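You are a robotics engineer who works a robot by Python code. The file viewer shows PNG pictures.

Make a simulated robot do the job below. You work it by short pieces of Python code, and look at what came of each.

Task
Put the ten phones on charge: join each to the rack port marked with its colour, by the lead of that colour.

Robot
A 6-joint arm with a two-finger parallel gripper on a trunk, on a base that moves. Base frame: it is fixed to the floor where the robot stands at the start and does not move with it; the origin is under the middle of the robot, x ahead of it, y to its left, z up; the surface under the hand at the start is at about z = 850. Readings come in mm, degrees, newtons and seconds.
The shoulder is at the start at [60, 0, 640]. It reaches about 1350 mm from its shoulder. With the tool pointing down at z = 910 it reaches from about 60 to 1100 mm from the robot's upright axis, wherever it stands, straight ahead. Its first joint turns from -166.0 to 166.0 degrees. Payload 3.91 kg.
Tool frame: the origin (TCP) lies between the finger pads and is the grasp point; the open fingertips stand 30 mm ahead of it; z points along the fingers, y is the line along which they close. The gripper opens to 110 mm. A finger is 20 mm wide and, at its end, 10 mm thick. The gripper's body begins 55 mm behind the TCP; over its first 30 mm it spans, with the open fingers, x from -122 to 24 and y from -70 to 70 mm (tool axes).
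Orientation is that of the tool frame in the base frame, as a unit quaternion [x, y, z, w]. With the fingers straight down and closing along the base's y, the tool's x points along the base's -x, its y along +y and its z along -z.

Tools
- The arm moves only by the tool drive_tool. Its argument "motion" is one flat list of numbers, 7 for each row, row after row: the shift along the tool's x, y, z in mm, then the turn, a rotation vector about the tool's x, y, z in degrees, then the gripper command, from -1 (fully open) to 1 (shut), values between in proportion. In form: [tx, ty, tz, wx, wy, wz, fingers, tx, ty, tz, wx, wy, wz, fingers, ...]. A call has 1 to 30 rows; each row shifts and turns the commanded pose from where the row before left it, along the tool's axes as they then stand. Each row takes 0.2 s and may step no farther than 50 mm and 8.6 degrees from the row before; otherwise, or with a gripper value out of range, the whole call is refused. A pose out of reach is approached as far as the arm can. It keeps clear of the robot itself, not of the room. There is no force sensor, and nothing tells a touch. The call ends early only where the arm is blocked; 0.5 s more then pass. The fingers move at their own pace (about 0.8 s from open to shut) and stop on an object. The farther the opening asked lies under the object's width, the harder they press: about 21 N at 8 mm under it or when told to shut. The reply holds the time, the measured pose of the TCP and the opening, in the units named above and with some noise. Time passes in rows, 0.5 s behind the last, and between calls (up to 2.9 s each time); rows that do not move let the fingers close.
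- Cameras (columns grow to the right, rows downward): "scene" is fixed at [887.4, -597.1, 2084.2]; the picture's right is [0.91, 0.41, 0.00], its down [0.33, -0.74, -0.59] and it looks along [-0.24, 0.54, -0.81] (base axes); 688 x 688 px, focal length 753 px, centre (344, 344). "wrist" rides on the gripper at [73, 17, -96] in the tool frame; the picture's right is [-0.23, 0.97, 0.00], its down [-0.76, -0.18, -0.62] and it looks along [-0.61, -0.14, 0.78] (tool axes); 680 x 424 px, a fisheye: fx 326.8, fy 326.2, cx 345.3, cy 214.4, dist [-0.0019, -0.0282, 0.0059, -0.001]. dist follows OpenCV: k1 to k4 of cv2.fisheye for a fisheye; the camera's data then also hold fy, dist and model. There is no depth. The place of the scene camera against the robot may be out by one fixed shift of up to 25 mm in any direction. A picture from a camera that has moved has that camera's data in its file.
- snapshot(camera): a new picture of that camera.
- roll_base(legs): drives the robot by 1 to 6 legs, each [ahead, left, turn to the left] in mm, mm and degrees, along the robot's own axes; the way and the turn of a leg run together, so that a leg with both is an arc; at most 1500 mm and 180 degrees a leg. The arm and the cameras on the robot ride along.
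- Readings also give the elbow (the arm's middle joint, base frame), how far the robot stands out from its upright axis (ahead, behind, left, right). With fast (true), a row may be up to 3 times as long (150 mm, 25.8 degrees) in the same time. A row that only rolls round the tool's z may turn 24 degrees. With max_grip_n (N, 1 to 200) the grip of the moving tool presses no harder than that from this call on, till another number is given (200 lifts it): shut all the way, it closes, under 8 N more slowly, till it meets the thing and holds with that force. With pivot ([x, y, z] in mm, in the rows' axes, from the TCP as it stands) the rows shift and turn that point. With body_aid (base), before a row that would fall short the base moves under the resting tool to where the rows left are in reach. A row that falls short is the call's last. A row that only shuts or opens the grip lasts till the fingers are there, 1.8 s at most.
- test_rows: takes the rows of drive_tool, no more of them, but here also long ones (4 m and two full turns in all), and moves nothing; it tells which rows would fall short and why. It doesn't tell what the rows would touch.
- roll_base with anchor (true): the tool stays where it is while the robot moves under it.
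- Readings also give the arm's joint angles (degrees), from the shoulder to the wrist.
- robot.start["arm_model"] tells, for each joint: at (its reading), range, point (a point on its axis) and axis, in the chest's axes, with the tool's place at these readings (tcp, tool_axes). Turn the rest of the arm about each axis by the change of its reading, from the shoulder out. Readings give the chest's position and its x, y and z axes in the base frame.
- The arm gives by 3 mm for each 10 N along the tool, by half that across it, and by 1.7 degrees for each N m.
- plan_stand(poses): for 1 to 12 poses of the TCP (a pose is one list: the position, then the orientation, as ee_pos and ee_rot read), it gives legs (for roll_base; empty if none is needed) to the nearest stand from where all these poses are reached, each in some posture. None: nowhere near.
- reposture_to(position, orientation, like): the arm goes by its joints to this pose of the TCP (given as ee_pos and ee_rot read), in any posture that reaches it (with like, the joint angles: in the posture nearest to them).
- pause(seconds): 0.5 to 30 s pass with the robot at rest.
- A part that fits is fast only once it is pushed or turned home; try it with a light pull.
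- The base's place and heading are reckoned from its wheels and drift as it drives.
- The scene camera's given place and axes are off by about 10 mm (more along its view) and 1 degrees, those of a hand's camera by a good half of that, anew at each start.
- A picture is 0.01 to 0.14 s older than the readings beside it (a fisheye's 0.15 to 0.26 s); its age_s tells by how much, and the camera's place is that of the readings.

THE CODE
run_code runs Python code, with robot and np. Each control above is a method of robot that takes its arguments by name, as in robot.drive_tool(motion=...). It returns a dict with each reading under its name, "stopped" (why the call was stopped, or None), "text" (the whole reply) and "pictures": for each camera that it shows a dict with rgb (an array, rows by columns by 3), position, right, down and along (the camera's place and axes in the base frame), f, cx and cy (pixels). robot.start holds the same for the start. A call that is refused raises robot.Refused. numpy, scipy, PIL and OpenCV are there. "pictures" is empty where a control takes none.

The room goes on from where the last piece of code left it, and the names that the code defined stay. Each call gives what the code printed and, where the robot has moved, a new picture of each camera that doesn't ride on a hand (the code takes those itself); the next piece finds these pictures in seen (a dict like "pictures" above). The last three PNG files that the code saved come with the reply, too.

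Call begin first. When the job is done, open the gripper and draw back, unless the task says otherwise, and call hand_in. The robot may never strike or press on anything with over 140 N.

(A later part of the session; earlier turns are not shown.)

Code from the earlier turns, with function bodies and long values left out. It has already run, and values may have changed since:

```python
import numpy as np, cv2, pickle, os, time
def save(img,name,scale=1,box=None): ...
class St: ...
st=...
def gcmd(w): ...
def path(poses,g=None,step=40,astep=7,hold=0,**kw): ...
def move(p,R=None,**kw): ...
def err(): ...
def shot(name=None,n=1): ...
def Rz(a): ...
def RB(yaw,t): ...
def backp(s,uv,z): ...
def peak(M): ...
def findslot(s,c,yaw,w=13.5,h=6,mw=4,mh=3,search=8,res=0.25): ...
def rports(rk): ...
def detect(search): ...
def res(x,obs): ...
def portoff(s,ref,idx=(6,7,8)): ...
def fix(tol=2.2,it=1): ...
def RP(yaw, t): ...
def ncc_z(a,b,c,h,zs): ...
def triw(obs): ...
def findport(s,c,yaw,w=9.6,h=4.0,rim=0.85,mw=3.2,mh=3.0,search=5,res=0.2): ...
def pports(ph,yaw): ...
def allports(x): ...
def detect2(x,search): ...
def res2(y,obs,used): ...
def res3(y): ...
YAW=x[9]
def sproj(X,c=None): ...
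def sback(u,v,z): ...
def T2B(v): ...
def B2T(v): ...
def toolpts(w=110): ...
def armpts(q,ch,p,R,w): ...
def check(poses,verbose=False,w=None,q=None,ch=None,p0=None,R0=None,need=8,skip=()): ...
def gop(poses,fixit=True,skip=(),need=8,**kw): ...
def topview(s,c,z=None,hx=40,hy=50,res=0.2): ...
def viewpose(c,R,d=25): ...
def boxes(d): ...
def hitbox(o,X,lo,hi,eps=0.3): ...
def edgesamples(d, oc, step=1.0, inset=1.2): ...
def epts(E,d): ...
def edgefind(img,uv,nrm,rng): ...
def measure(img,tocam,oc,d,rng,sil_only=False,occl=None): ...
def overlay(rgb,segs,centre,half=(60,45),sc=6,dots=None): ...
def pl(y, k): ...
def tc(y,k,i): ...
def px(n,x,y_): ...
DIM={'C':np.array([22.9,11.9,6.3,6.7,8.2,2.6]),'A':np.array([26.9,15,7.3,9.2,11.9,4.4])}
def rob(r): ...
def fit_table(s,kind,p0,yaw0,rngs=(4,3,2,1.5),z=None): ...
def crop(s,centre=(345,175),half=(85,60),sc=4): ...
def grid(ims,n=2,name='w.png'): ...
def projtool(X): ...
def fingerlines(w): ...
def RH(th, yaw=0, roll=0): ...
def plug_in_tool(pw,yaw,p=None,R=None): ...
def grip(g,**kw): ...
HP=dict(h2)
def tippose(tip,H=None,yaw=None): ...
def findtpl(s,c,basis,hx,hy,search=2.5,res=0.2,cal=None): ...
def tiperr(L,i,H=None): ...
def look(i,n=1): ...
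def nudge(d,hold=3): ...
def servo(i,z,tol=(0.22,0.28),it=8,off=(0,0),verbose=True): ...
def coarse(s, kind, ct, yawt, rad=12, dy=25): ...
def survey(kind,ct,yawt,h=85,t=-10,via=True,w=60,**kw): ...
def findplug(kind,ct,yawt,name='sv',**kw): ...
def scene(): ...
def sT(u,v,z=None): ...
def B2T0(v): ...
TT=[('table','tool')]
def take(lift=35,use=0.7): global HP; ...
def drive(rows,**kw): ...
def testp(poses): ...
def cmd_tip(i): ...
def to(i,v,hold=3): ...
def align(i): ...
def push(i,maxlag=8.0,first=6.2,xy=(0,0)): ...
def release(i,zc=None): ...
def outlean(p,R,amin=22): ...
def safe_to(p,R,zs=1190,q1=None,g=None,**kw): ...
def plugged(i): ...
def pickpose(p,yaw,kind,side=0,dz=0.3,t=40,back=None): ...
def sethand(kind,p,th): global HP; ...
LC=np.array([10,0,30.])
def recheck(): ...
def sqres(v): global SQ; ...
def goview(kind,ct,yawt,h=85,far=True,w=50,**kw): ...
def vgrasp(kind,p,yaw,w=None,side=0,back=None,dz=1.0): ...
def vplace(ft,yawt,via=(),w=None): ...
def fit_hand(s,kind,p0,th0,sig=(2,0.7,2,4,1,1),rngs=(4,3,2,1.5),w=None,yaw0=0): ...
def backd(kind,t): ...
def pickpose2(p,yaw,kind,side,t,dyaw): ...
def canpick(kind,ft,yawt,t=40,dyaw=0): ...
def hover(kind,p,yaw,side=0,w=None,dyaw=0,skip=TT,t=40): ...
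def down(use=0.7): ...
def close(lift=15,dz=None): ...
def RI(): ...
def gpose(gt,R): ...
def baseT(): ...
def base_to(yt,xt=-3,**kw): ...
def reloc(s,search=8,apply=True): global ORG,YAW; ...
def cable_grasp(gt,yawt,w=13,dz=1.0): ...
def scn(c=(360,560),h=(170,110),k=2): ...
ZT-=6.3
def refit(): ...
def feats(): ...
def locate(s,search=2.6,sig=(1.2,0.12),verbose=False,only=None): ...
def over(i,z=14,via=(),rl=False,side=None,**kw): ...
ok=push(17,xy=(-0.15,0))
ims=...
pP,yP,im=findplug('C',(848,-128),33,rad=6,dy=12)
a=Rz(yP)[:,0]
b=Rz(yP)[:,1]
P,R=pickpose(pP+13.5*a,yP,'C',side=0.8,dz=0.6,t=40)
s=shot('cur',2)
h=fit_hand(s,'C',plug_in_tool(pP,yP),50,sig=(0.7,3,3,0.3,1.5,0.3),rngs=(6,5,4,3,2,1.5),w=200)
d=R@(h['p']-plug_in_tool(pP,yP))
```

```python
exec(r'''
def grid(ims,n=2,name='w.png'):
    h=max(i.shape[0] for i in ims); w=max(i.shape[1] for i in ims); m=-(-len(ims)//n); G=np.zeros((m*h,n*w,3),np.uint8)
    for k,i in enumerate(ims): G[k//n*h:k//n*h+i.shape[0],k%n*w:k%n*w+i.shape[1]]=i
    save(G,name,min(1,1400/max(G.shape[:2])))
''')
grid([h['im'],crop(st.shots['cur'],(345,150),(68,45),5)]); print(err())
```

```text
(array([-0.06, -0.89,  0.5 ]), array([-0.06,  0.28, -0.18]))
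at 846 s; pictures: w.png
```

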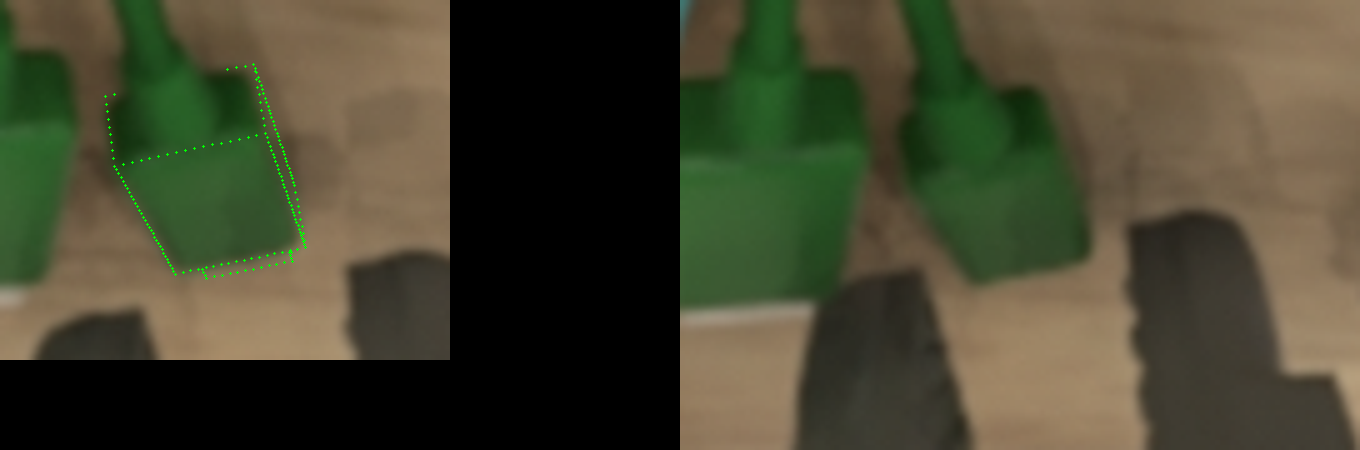

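```python
move(st.p+[0,0,-3.3],hold=3); grip(1); print(st.r['opening'])
path([(st.p+[0,0,1.5],st.R),(st.p+[0,0,1.5]+16*b-3*a,st.R),(st.p+16*b-3*a,st.R)],step=6,hold=3); grip(gcmd(17)); drive([[0,0,0,0,0,0,st.g]])
gop([(st.p+[0,0,15],st.R),(T2B([800,-130,935]),RP(YAW+20,10))],skip=TT,hold=3); grip(gcmd(100))
c=B2T(pP-11.5*a+16*b-3*a); pP,yP,im=findplug('C',c,38,rad=10,dy=20); grid([im,topview(st.shots['sv'],(835,-120),hx=50,hy=70,res=0.25)])
```

```text
11.5
plug C front T [ 850.17 -108.85  853.95] yawT 37.6 coarse [ 850.73 -107.9   855.52] 38 66
at 854 s; pictures: scene, w.png
```

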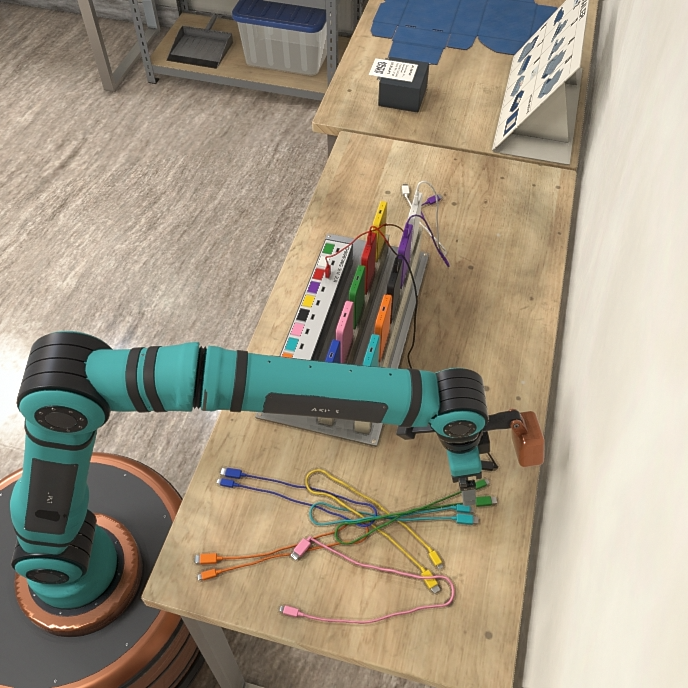

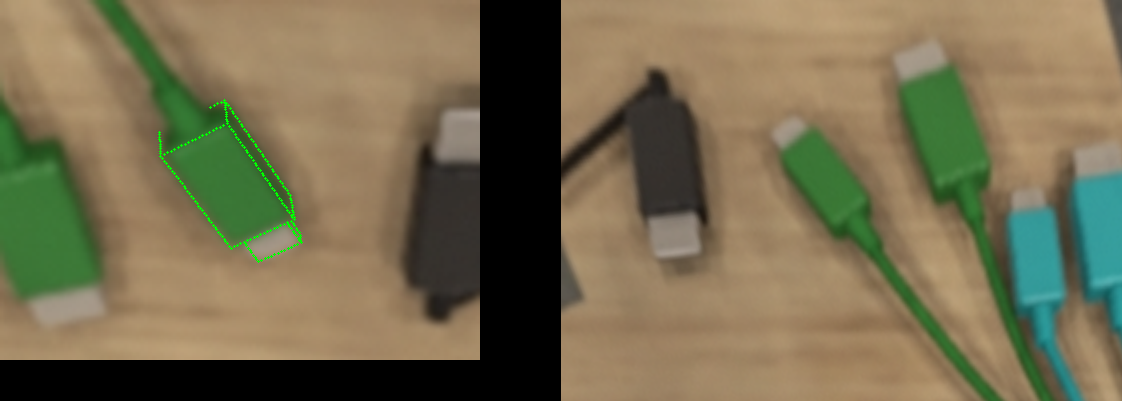

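```python
ims=[hover('C',pP,yP,t=40),down()]; ims.append(close(lift=25,dz=3.0)); yk=yP
for P in([gpose([820,-115,940],RP(yk,28)),gpose([770,-135,1030],RP(yk+30,12))],[gpose([700,-150,1120],RP(yk+85,0)),gpose([660,-130,1190],RB(YAW-15,25))]):
    gop(P,skip=TT,step=14,astep=6,hold=3); ims.append(scn((420,470),(113,90),2))
ims.append(refit()); grid(ims,3); print(HP['th'],(HP['p']-LC)@HP['R'])
```

```text
hover: plug seen off by [ 0.44  0.73 -0.88] yaw -0.6 read [-0.73  1.17 -0.01] [-21.8, 10.6, 0.0, 101.6, 29.9, 34.2, -45.7]
before closing: gap 2.6 [ 0.16 -0.67 -0.08  0.92 -0.9  -2.45]
opening 11.7 11.7 a 16.0 in hand [-0.05  0.   -0.3  -1.87  0.12  0.01]
refit [ 0.04  0.06 -0.01  0.32 -0.02 -0.12]
48.94574795324146 [15.91 -0.1   3.34]
at 870 s; pictures: scene, w.png
```

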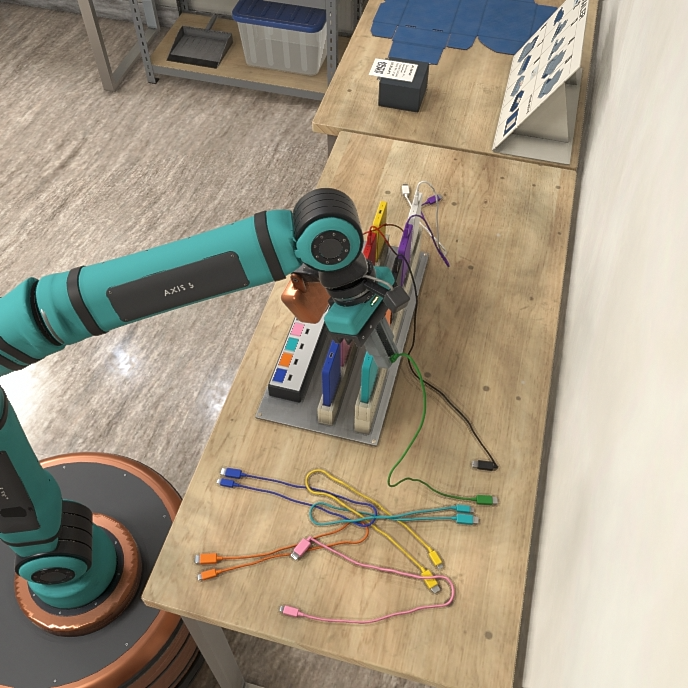

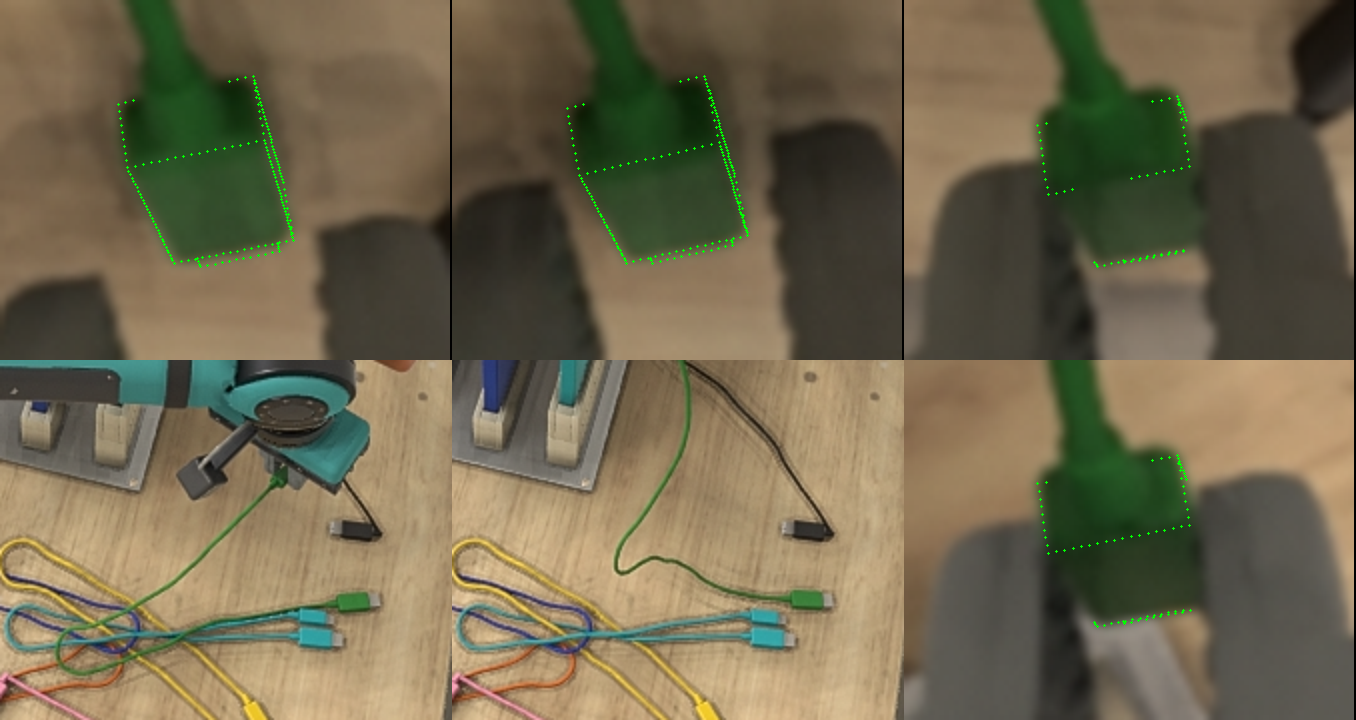

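```python
HP['th']=49.5; sethand('C',HP['p'],49.5)
ims=over(12,via=[gpose([620,-30,1190],RI()),gpose([560,70,1150],RI()),gpose([543,135,1100],RI())])
ok=push(12); ims.append(crop(st.s,(345,170),(60,45),5))
if ok: ims+=release(12); plugged(12)
grid([ims[0]]+ims[2:])
```

```text
aligned [0.97 0.22 1.82] sd [0.07 0.06 0.12] marks 9 0 scatter [0.52 0.21 0.17] rot [ 0.26  0.15 -0.06]
['port10', 'dots10-1', 'dots10+1', 'port11', 'dots11-1', 'dots11+1', 'dot212-1', 'dots13-1', 'dots18-1']
seated 0.8:(0.3 0.5 1.2) -0.7:(0.9 -0.0 -0.2) -2.2:(0.9 0.6 -1.7) -3.7:(1.1 0.4 -2.6) -5.2:(1.2 0.4 -3.4) -7.2:(0.6 0.3 -3.8) -9.2:(0.7 0.1 -5.0) -11.2:(0.6 -0.1 -6.3) -13.2:(0.5 -0.0 -8.4) -15.2:(0.1 -0.1 -8.6) -17.2:(0.3 -0.1 -8.7)
at 892 s; pictures: scene, w.png
```

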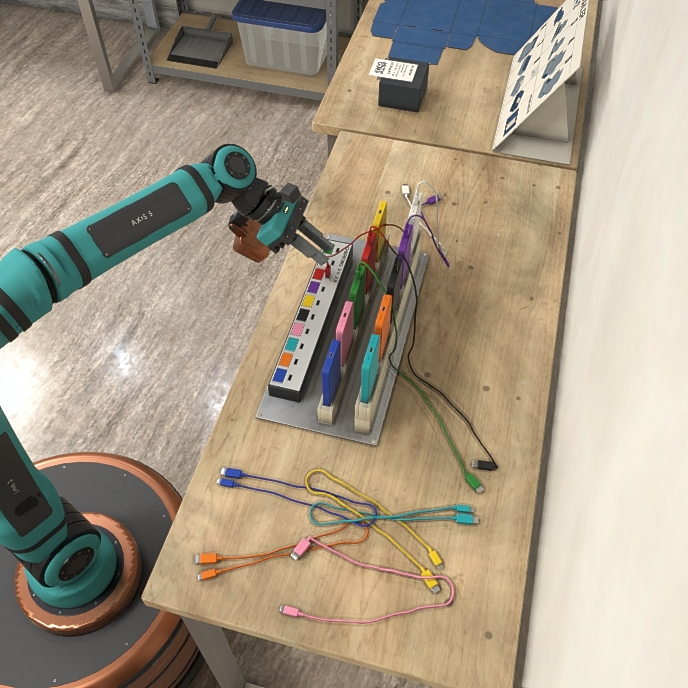

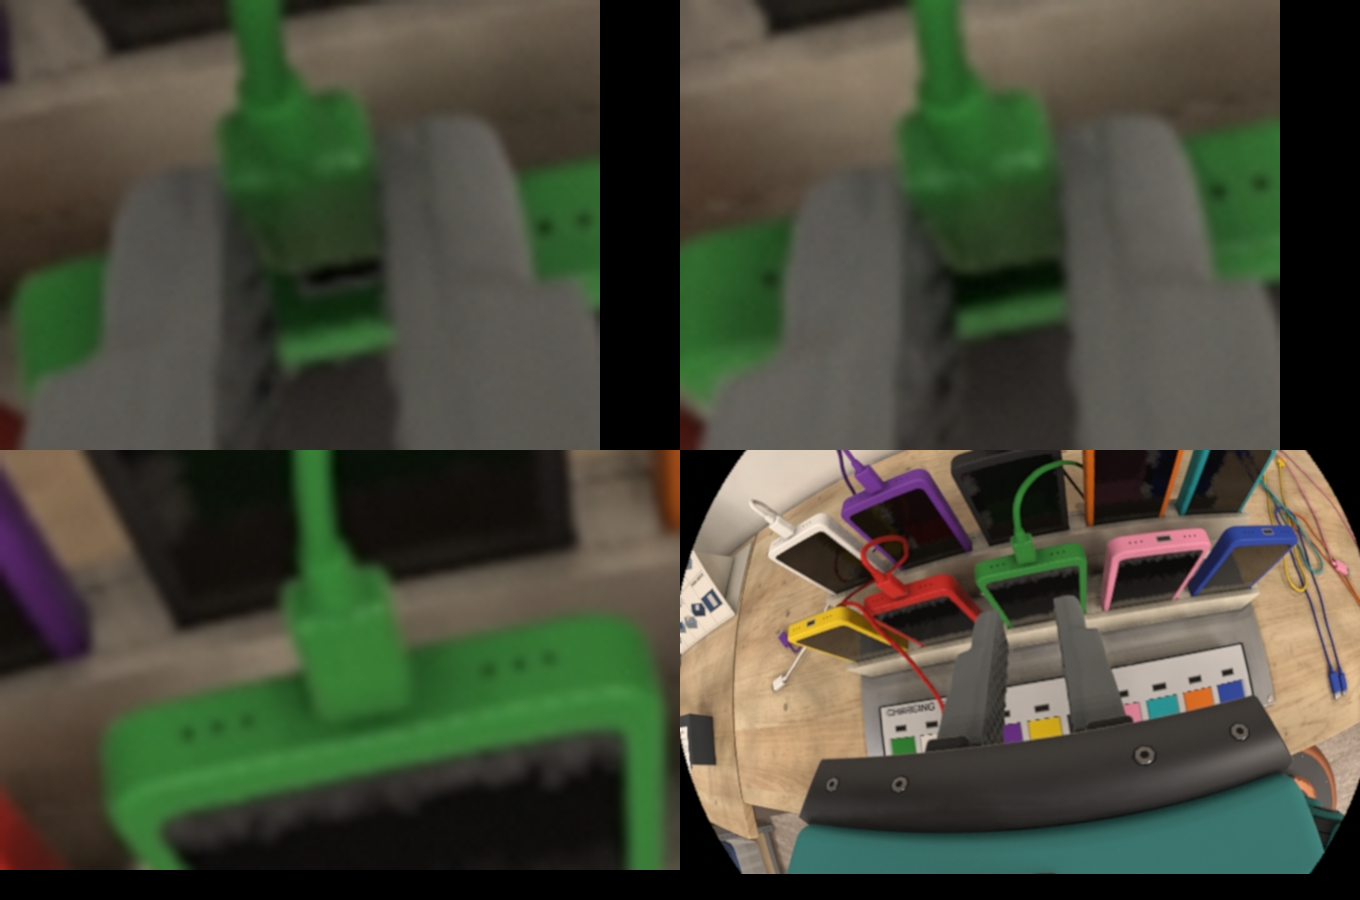

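```python
im=scene(); save(cv2.resize(im,None,fx=1.6,fy=1.6,interpolation=cv2.INTER_CUBIC),'a.png')
save(overlay(im,[],(360,500),(170,120),4),'b.png')
print(baseT(),st.r['joint angles'],B2T(st.p))
```

```text
(array([  -3.01, -337.92]), np.float64(-10.088509321000904)) [-73.8, -3.1, 0.0, 100.1, -48.6, 65.7, -101.8] [ 461.56  162.2  1078.6 ]
at 892 s; pictures: a.png, b.png
```

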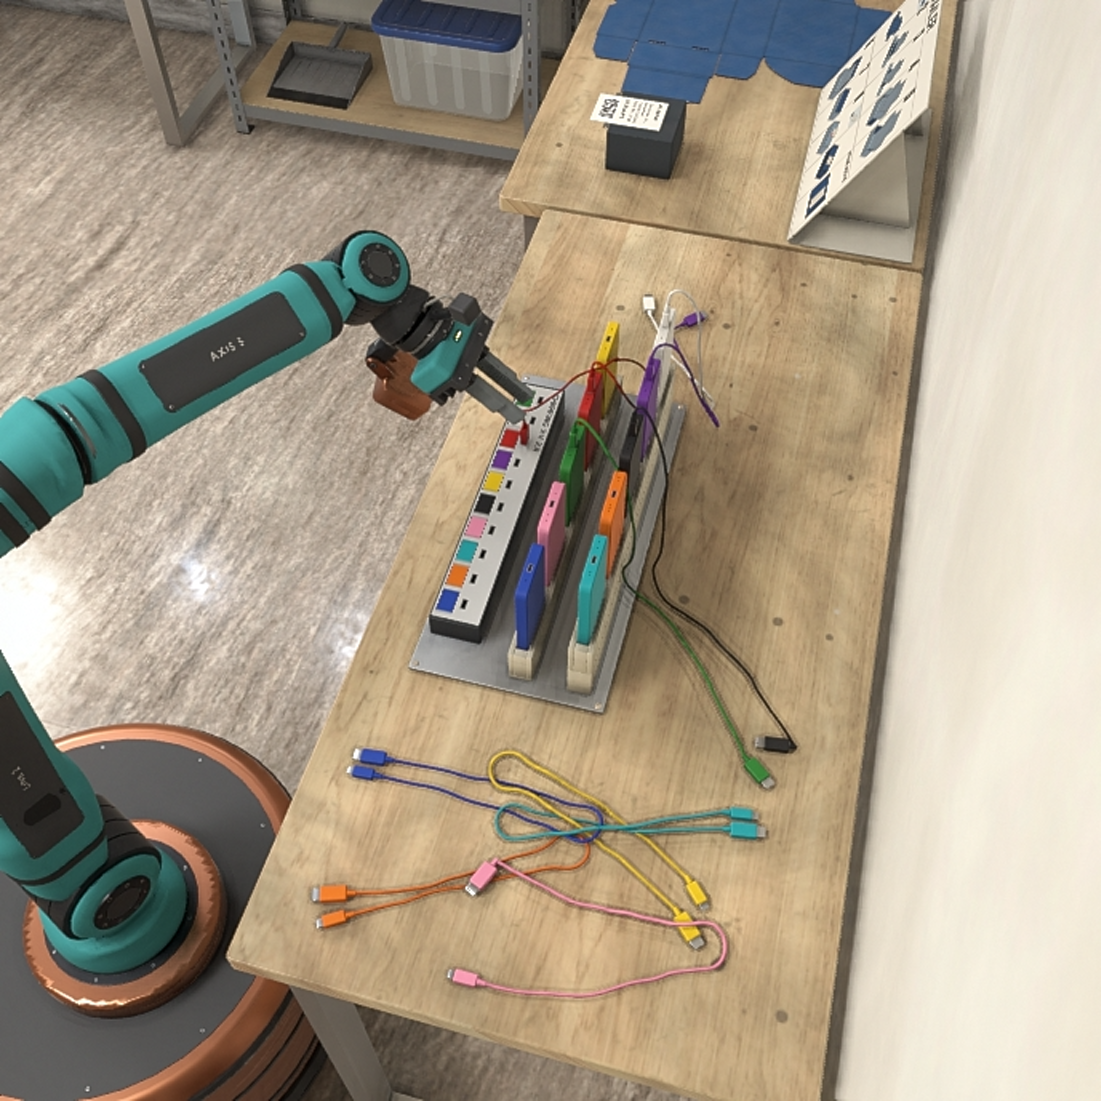

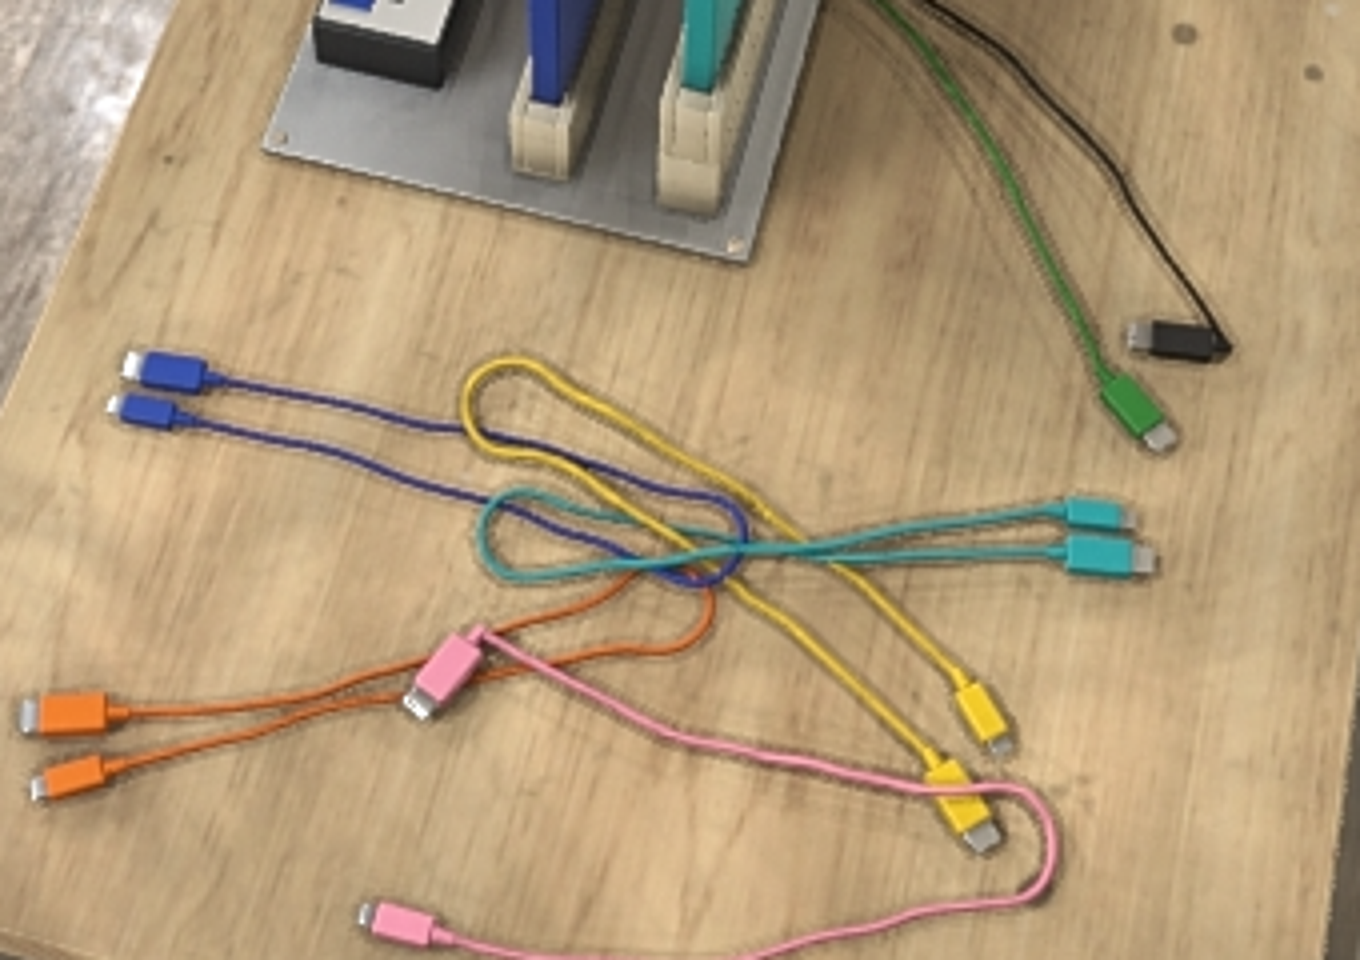

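```python
R=RB(YAW,20)
gop([(st.p+[0,0,90],RB(YAW,45)),(T2B([540,200,1230]),R)],hold=3,g=gcmd(60))
s=shot('top',2); save(cv2.resize(s['rgb'],None,fx=2,fy=2,interpolation=cv2.INTER_CUBIC),'a.png')
save(scn((385,270),(110,120),5),'b.png')
```

```text
at 894 s; pictures: scene, a.png, b.png
```

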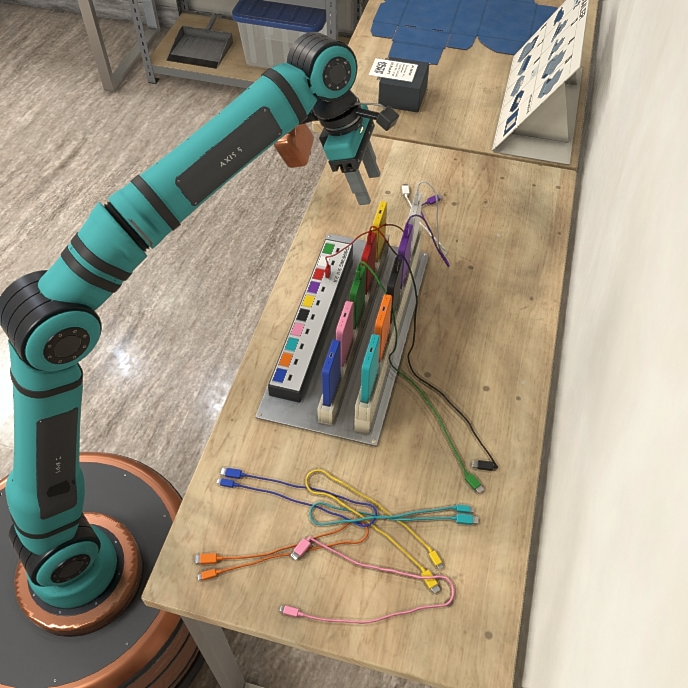

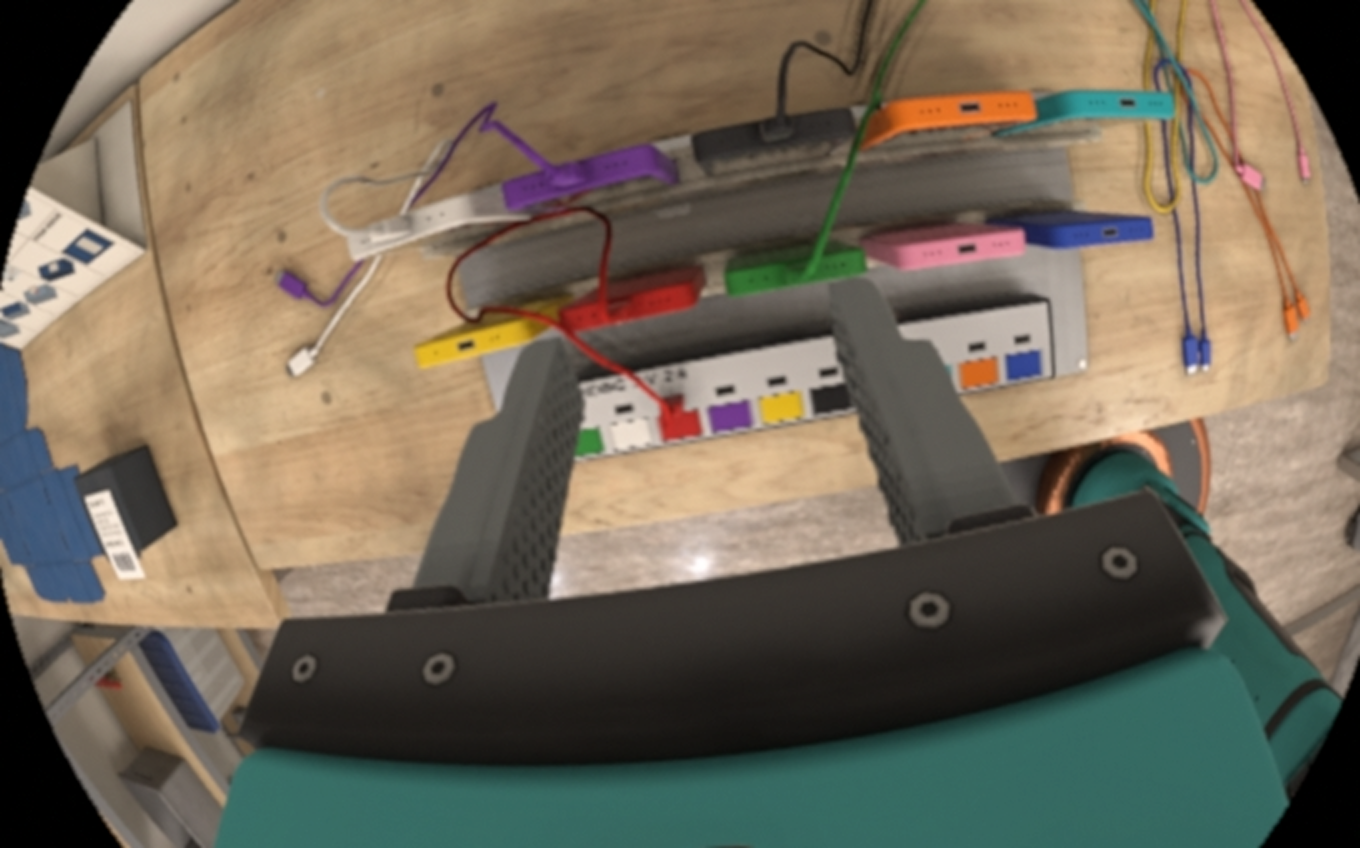

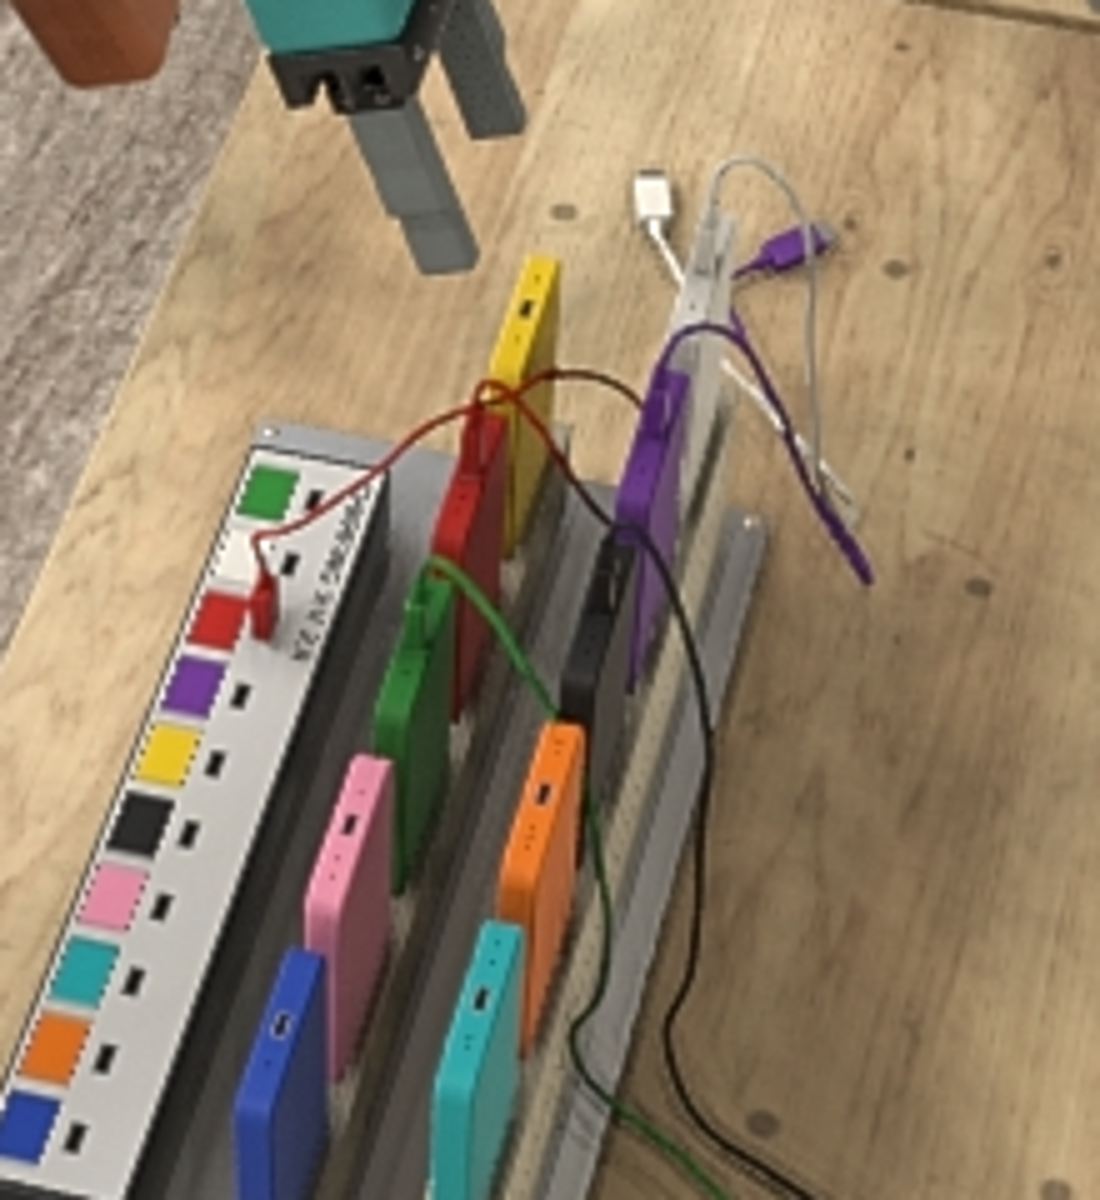

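```python
print(sT(473,482),sT(484,465))
print(canpick('A',(845,-135),-45))
R=RP(YAW-30,18); p=T2B([800,-105,ZT+85])
safe_to(p,R,g=gcmd(50))
c=sT(474,482)
pP,yP,im=findplug('A',c[:2],-45,rad=20,dy=25)
s=st.shots['sv']
grid([im,s['rgb'],topview(s,(820,-110),hx=70,hy=90,res=0.3)],2)
```

```text
[ 827.49 -114.24  854.8 ] [841.21 -75.9  854.8 ]
NOT OK margin 53.2 ikerr 0.0 jump 0.1 q end [-36.  17.  94. -43.  62.  90.] j7 90.0 90.0 {('table', 'tool'): 2.3, ('table', 'cam'): 34.3, ('near', 'fore'): 29.7, ('far', 'fore'): -29.3}
False
plug A front T [ 838.93 -123.01  854.45] yawT -40.4 coarse [ 839.56 -124.17  856.27] -42 64
at 905 s; pictures: scene, w.png
```

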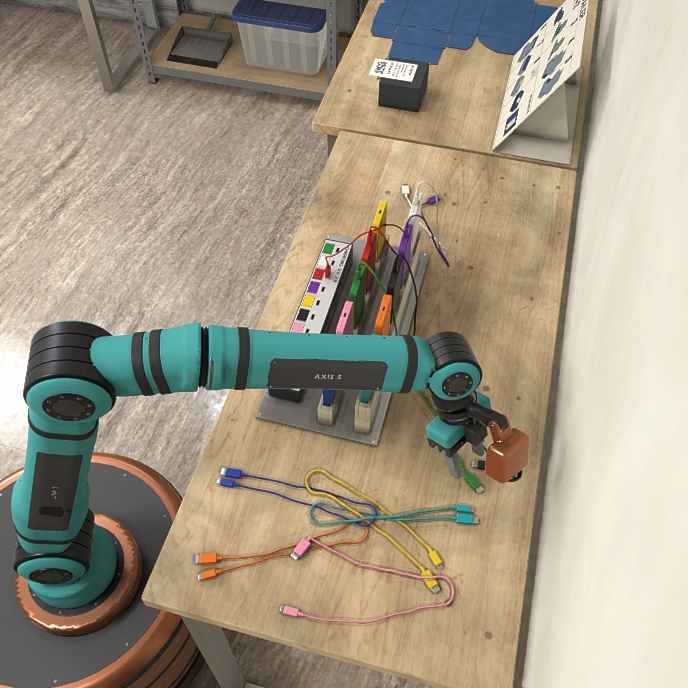

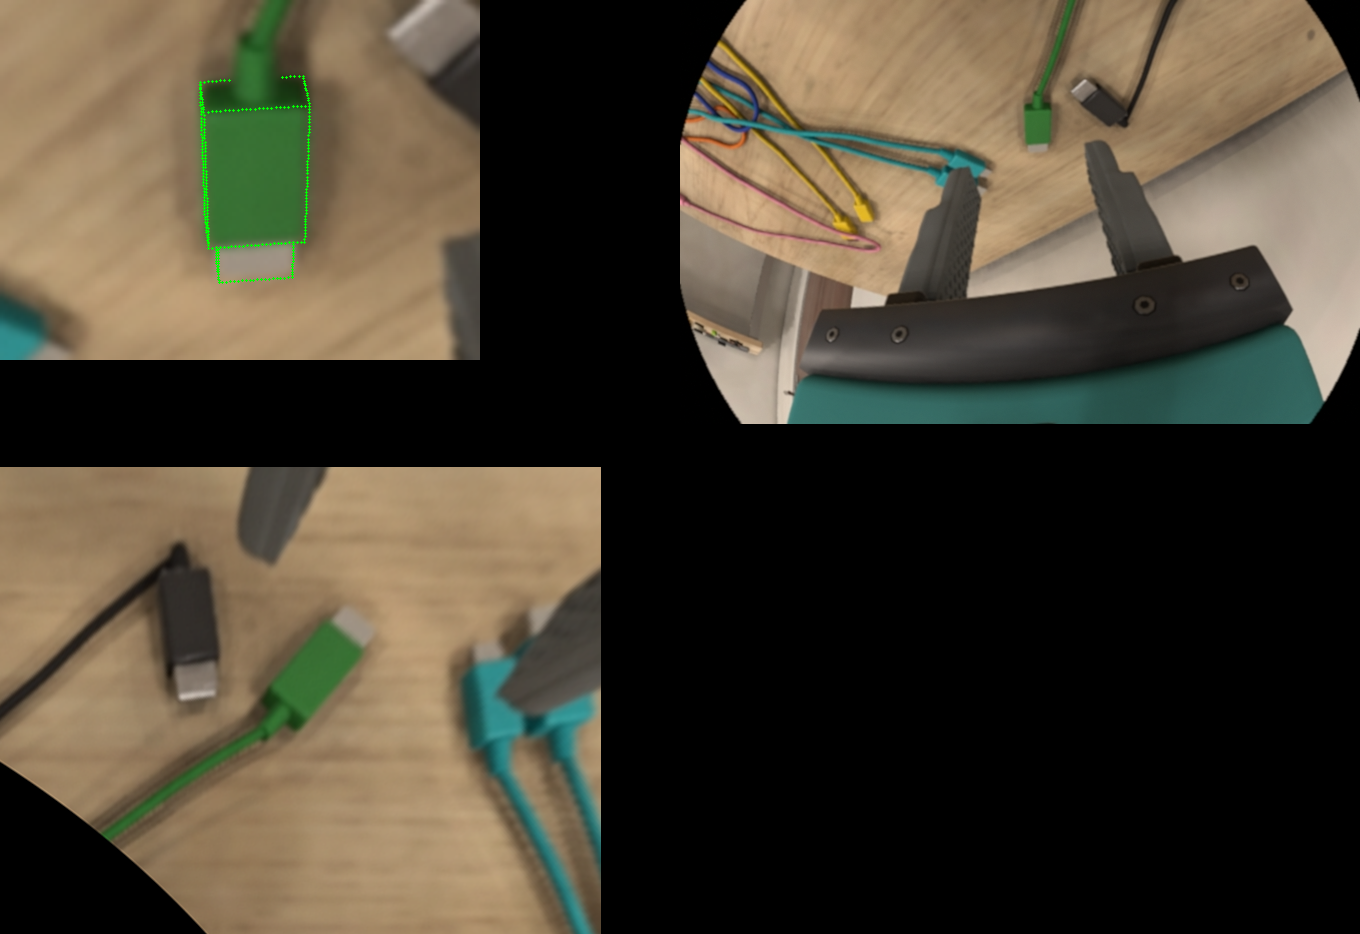

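```python
for t in (40,36):
  for dy in (15,22,28):
    print(t,dy,end=' '); canpick('A',(839,-123),-40.4,t,dy)
```

```text
40 15 NOT OK margin 47.5 ikerr 0.0 jump 0.1 q end [-35.  13.  99. -42.  48.  74.] j7 74.0 74.0 {('table', 'tool'): 2.3, ('table', 'cam'): 34.3, ('near', 'fore'): 26.5, ('far', 'fore'): -27.7, ('far', 'wrist'): 9.5, ('far', 'flange'): 33.2}
40 22 NOT OK margin 46.0 ikerr 0.0 jump 0.1 q end [-34.  12. 101. -40.  42.  66.] j7 66.0 66.0 {('table', 'tool'): 2.3, ('table', 'cam'): 34.3, ('near', 'fore'): 31.4, ('far', 'fore'): -15.6, ('far', 'wrist'): 3.1, ('far', 'flange'): 26.9, ('hold', 'cam'): 33.6}
40 28 NOT OK margin 44.8 ikerr 0.0 jump 0.1 q end [-33.  11. 102. -37.  38.  59.] j7 59.0 59.0 {('table', 'tool'): 2.3, ('table', 'cam'): 34.3, ('near', 'fore'): 38.4, ('far', 'cam'): 34.6, ('far', 'fore'): -4.0, ('far', 'wrist'): -0.4, ('far', 'flange'): 26.1, ('hold', 'cam'): 27.6}
36 15 NOT OK margin 49.2 ikerr 0.0 jump 0.1 q end [-34.  14.  98. -36.  49.  69.] j7 69.0 69.0 {('table', 'tool'): 2.3, ('near', 'fore'): 39.1, ('far', 'fore'): -15.6, ('far', 'wrist'): 21.4}
36 22 NOT OK margin 47.8 ikerr 0.0 jump 0.1 q end [-33.  13.  99. -34.  45.  61.] j7 61.0 61.0 {('table', 'tool'): 2.3, ('far', 'fore'): -7.7, ('far', 'wrist'): 15.7, ('far', 'flange'): 39.3, ('hold', 'cam'): 38.2}
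36 28 NOT OK margin 46.8 ikerr 0.0 jump 0.1 q end [-32.  12. 100. -30.  41.  53.] j7 53.0 53.0 {('table', 'tool'): 2.3, ('far', 'cam'): 39.4, ('far', 'fore'): 2.3, ('far', 'wrist'): 12.6, ('far', 'flange'): 38.6, ('hold', 'cam'): 32.3}
at 905 s; pictures: none, as the robot has not moved
```

```python
def tgrasp(kind,p,yaw,t=20,w=None,side=0,back=None,dz=0.8,lift=8,flip=False):
    # grasp a flat plug with a small lean (for moving it only). back: from front face to the middle of the finger's end
    d=DIM[kind]; w=d[1]+9 if w is None else w; back=d[0]/2 if back is None else back
    R=RP(yaw+(180 if flip else 0),t); G=np.array([p[0],p[1],ZT+dz+10*abs(np.sin(np.radians(t)))])-back*Rz(yaw)[:,0]+side*Rz(yaw)[:,1]
    P=G-R@np.array([0,0,30.])
    gop([(P+[0,0,28],R),(P+[0,0,10],R)],g=gcmd(w),skip=TT,hold=3); a=crop(shot('cur'),(345,165),(68,45),4)
    move(P,hold=3,step=5); grip(1); drive([[0,0,0,0,0,0,1]]); print('opening',st.r['opening'])
    st.tg=dict(kind=kind,p=np.array([p[0],p[1],0.]),yaw=yaw,P=P,R=R)
    move(P+[0,0,lift],hold=1,step=6)
    return [a,crop(shot('cur'),(345,165),(68,45),4)]
def tpose(ft,yawt,z=0):
    k=st.tg; dR=Rz(YAW+yawt-k['yaw']); f=T2B([ft[0],ft[1],0]); f[2]=0
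    return f+dR@(k['P']-k['p'])+[0,0,z],dR@k['R']
def tplace(ft,yawt,via=(),w=None,z=8):
    k=st.tg; gop(list(via)+[tpose(ft,yawt,z)],skip=TT,step=12,astep=6,hold=2); P,R=tpose(ft,yawt,0.2); move(P,hold=3,step=6)
    grip(gcmd(DIM[k['kind']][1]+9 if w is None else w)); drive([[0,0,0,0,0,0,st.g]]); move(P+[0,0,25],step=12)
    move(P+[0,0,55],hold=3)
    return findplug(k['kind'],(np.array(ft[:2])-14*Rz(yawt)[:2,0]),yawt,rad=14,dy=40)
open('lib27.py','w').write('# tgrasp,tpose,tplace defined inline')
for ft,y in (((845,-122),10),((845,-122),20),((840,-128),15)):
    canpick('A',ft,y)
ims=tgrasp('A',pP,yP,t=22,w=23)
grid(ims,2)
```

```text
ok margin 42.2 ikerr 0.0 jump 0.1 q end [-27.   9. 105. -10.  27.  15.] j7 15.0 15.0 {('table', 'tool'): 2.3, ('table', 'cam'): 34.3, ('far', 'wrist'): 36.5}
ok margin 42.1 ikerr 0.0 jump 0.1 q end [-25.   9. 105.   8.  26. -11.] j7 -11.0 -11.0 {('table', 'tool'): 2.3, ('table', 'cam'): 34.3}
ok margin 41.3 ikerr 0.0 jump 0.1 q end [-25.   8. 106.  -1.  26.   1.] j7 1.0 1.0 {('table', 'tool'): 2.3, ('table', 'cam'): 34.3}
opening 14.5
at 910 s; pictures: scene, w.png
```

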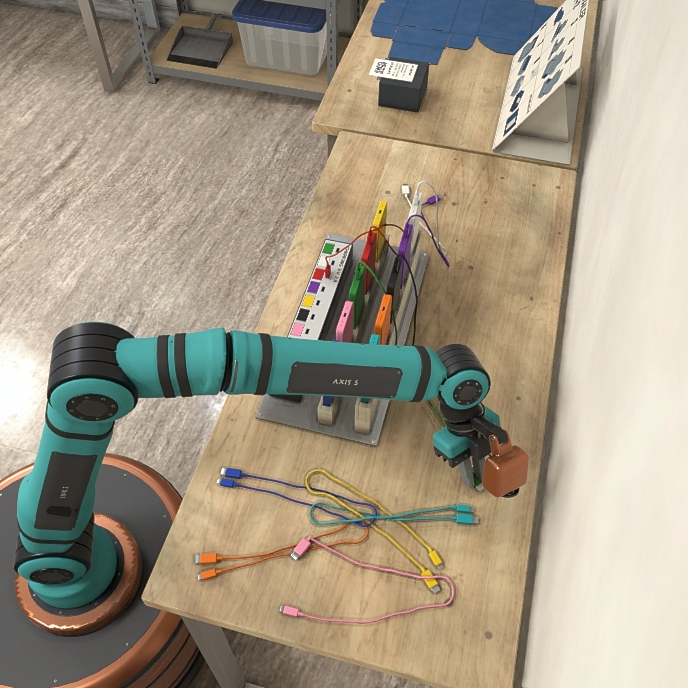

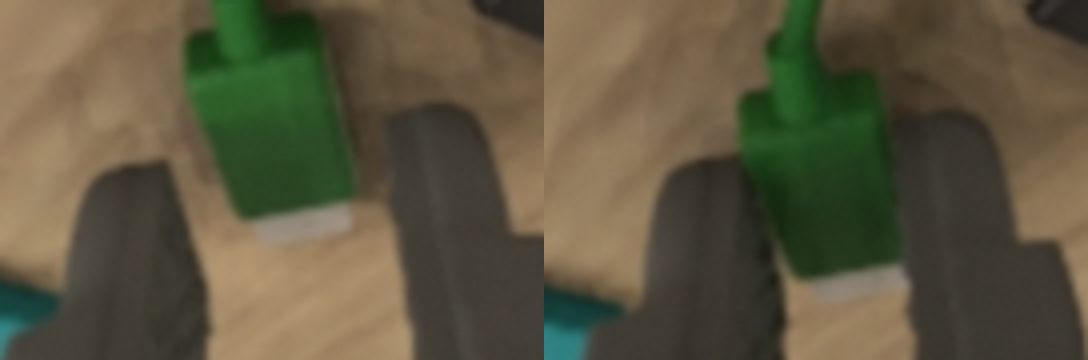

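```python
pP,yP,im=tplace((842,-118),22,via=[tpose((842,-120),-10,8)])
grid([im,st.shots['sv']['rgb']],2)
```

```text
plug A front T [ 837.29 -121.    854.45] yawT -15.9 coarse [ 838.09 -120.97  856.27] -14 56
at 917 s; pictures: scene, w.png
```

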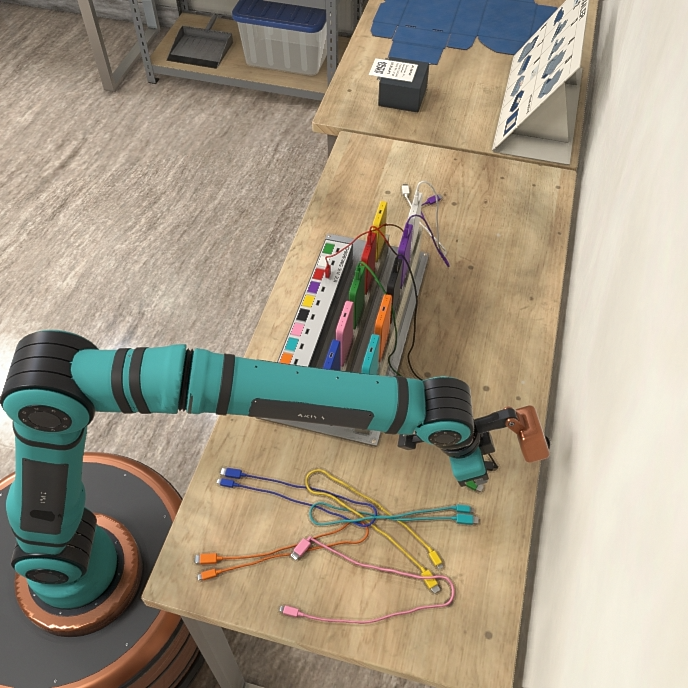

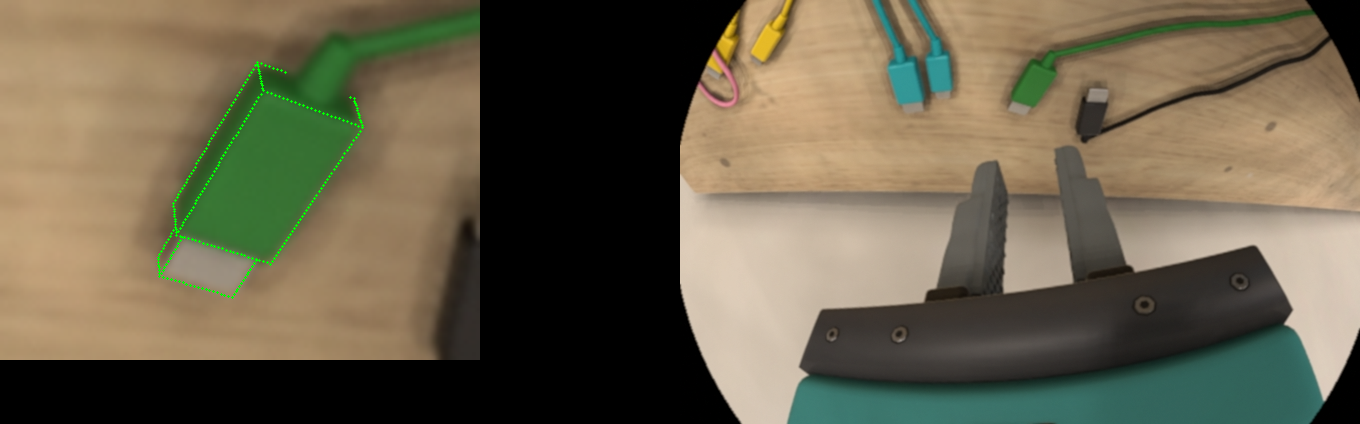

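```python
canpick('A',(837.3,-121),-15.9,40,24)
a=hover('A',pP,yP,dyaw=24); b=down(); grid([a,b],2)
```

```text
ok margin 41.8 ikerr 0.0 jump 0.1 q end [-28.   9. 105. -15.  27.  21.] j7 21.0 21.0 {('table', 'tool'): 2.3, ('table', 'cam'): 34.3, ('far', 'wrist'): 21.1}
hover: plug seen off by [-0.07  0.59 -2.67] yaw -0.5 read [0.74 0.36 1.19] [-28.4, 8.1, 0.0, 104.6, -14.2, 28.3, 20.5]
before closing: gap 2.4 [ 0.37  0.22 -0.03  0.71 -0.46 -1.14]
at 920 s; pictures: scene, w.png
```

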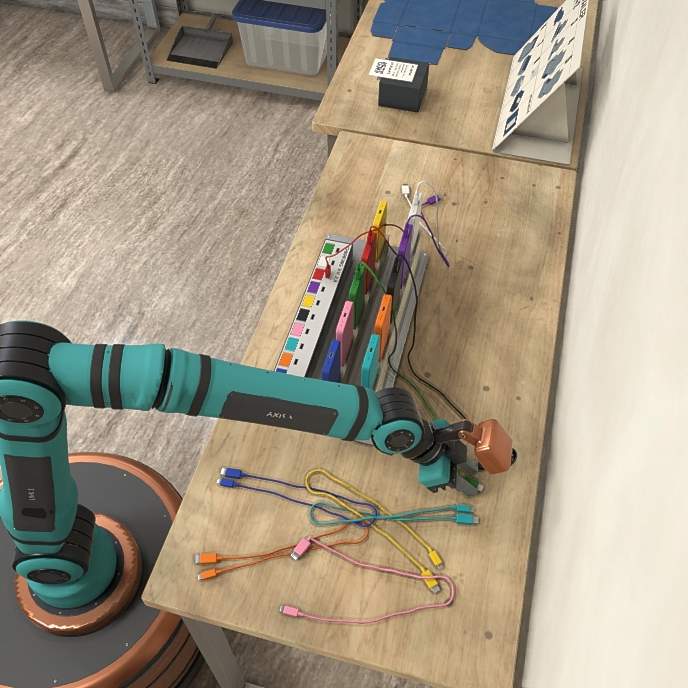

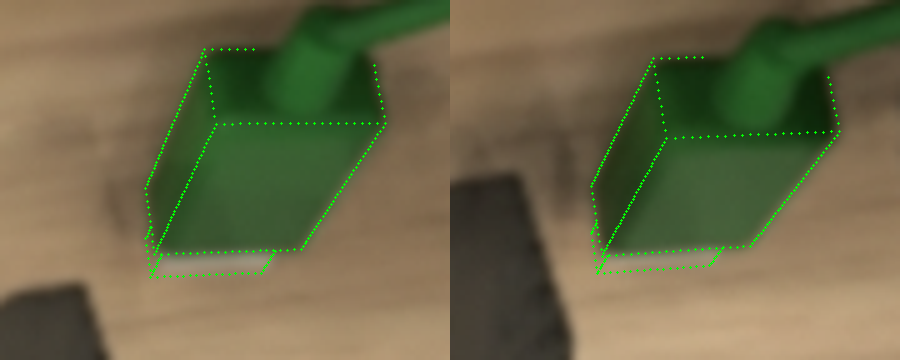

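```python
a=close(dz=2.8)
y=YAW+8
W=[gpose([810,-112,930],RP(y,28)),gpose([770,-70,1080],RP(y+25,8)),gpose([720,-10,1180],RP(y+80,0)),gpose([630,90,1200],RB(YAW-20,20))]
gop(W,skip=TT,step=25,hold=2)
b=refit()
grid([a,b,st.shots['cur']['rgb']],2); save(scn((385,290),(130,130),4),'b.png')
```

```text
opening 14.8 15.7 a 18.6 in hand [ 0.13 -0.04  0.09  1.85 -0.68 -0.17]
refit [ 0.12 -0.01  1.25  0.35 -0.37 -0.02]
at 931 s; pictures: scene, w.png, b.png
```

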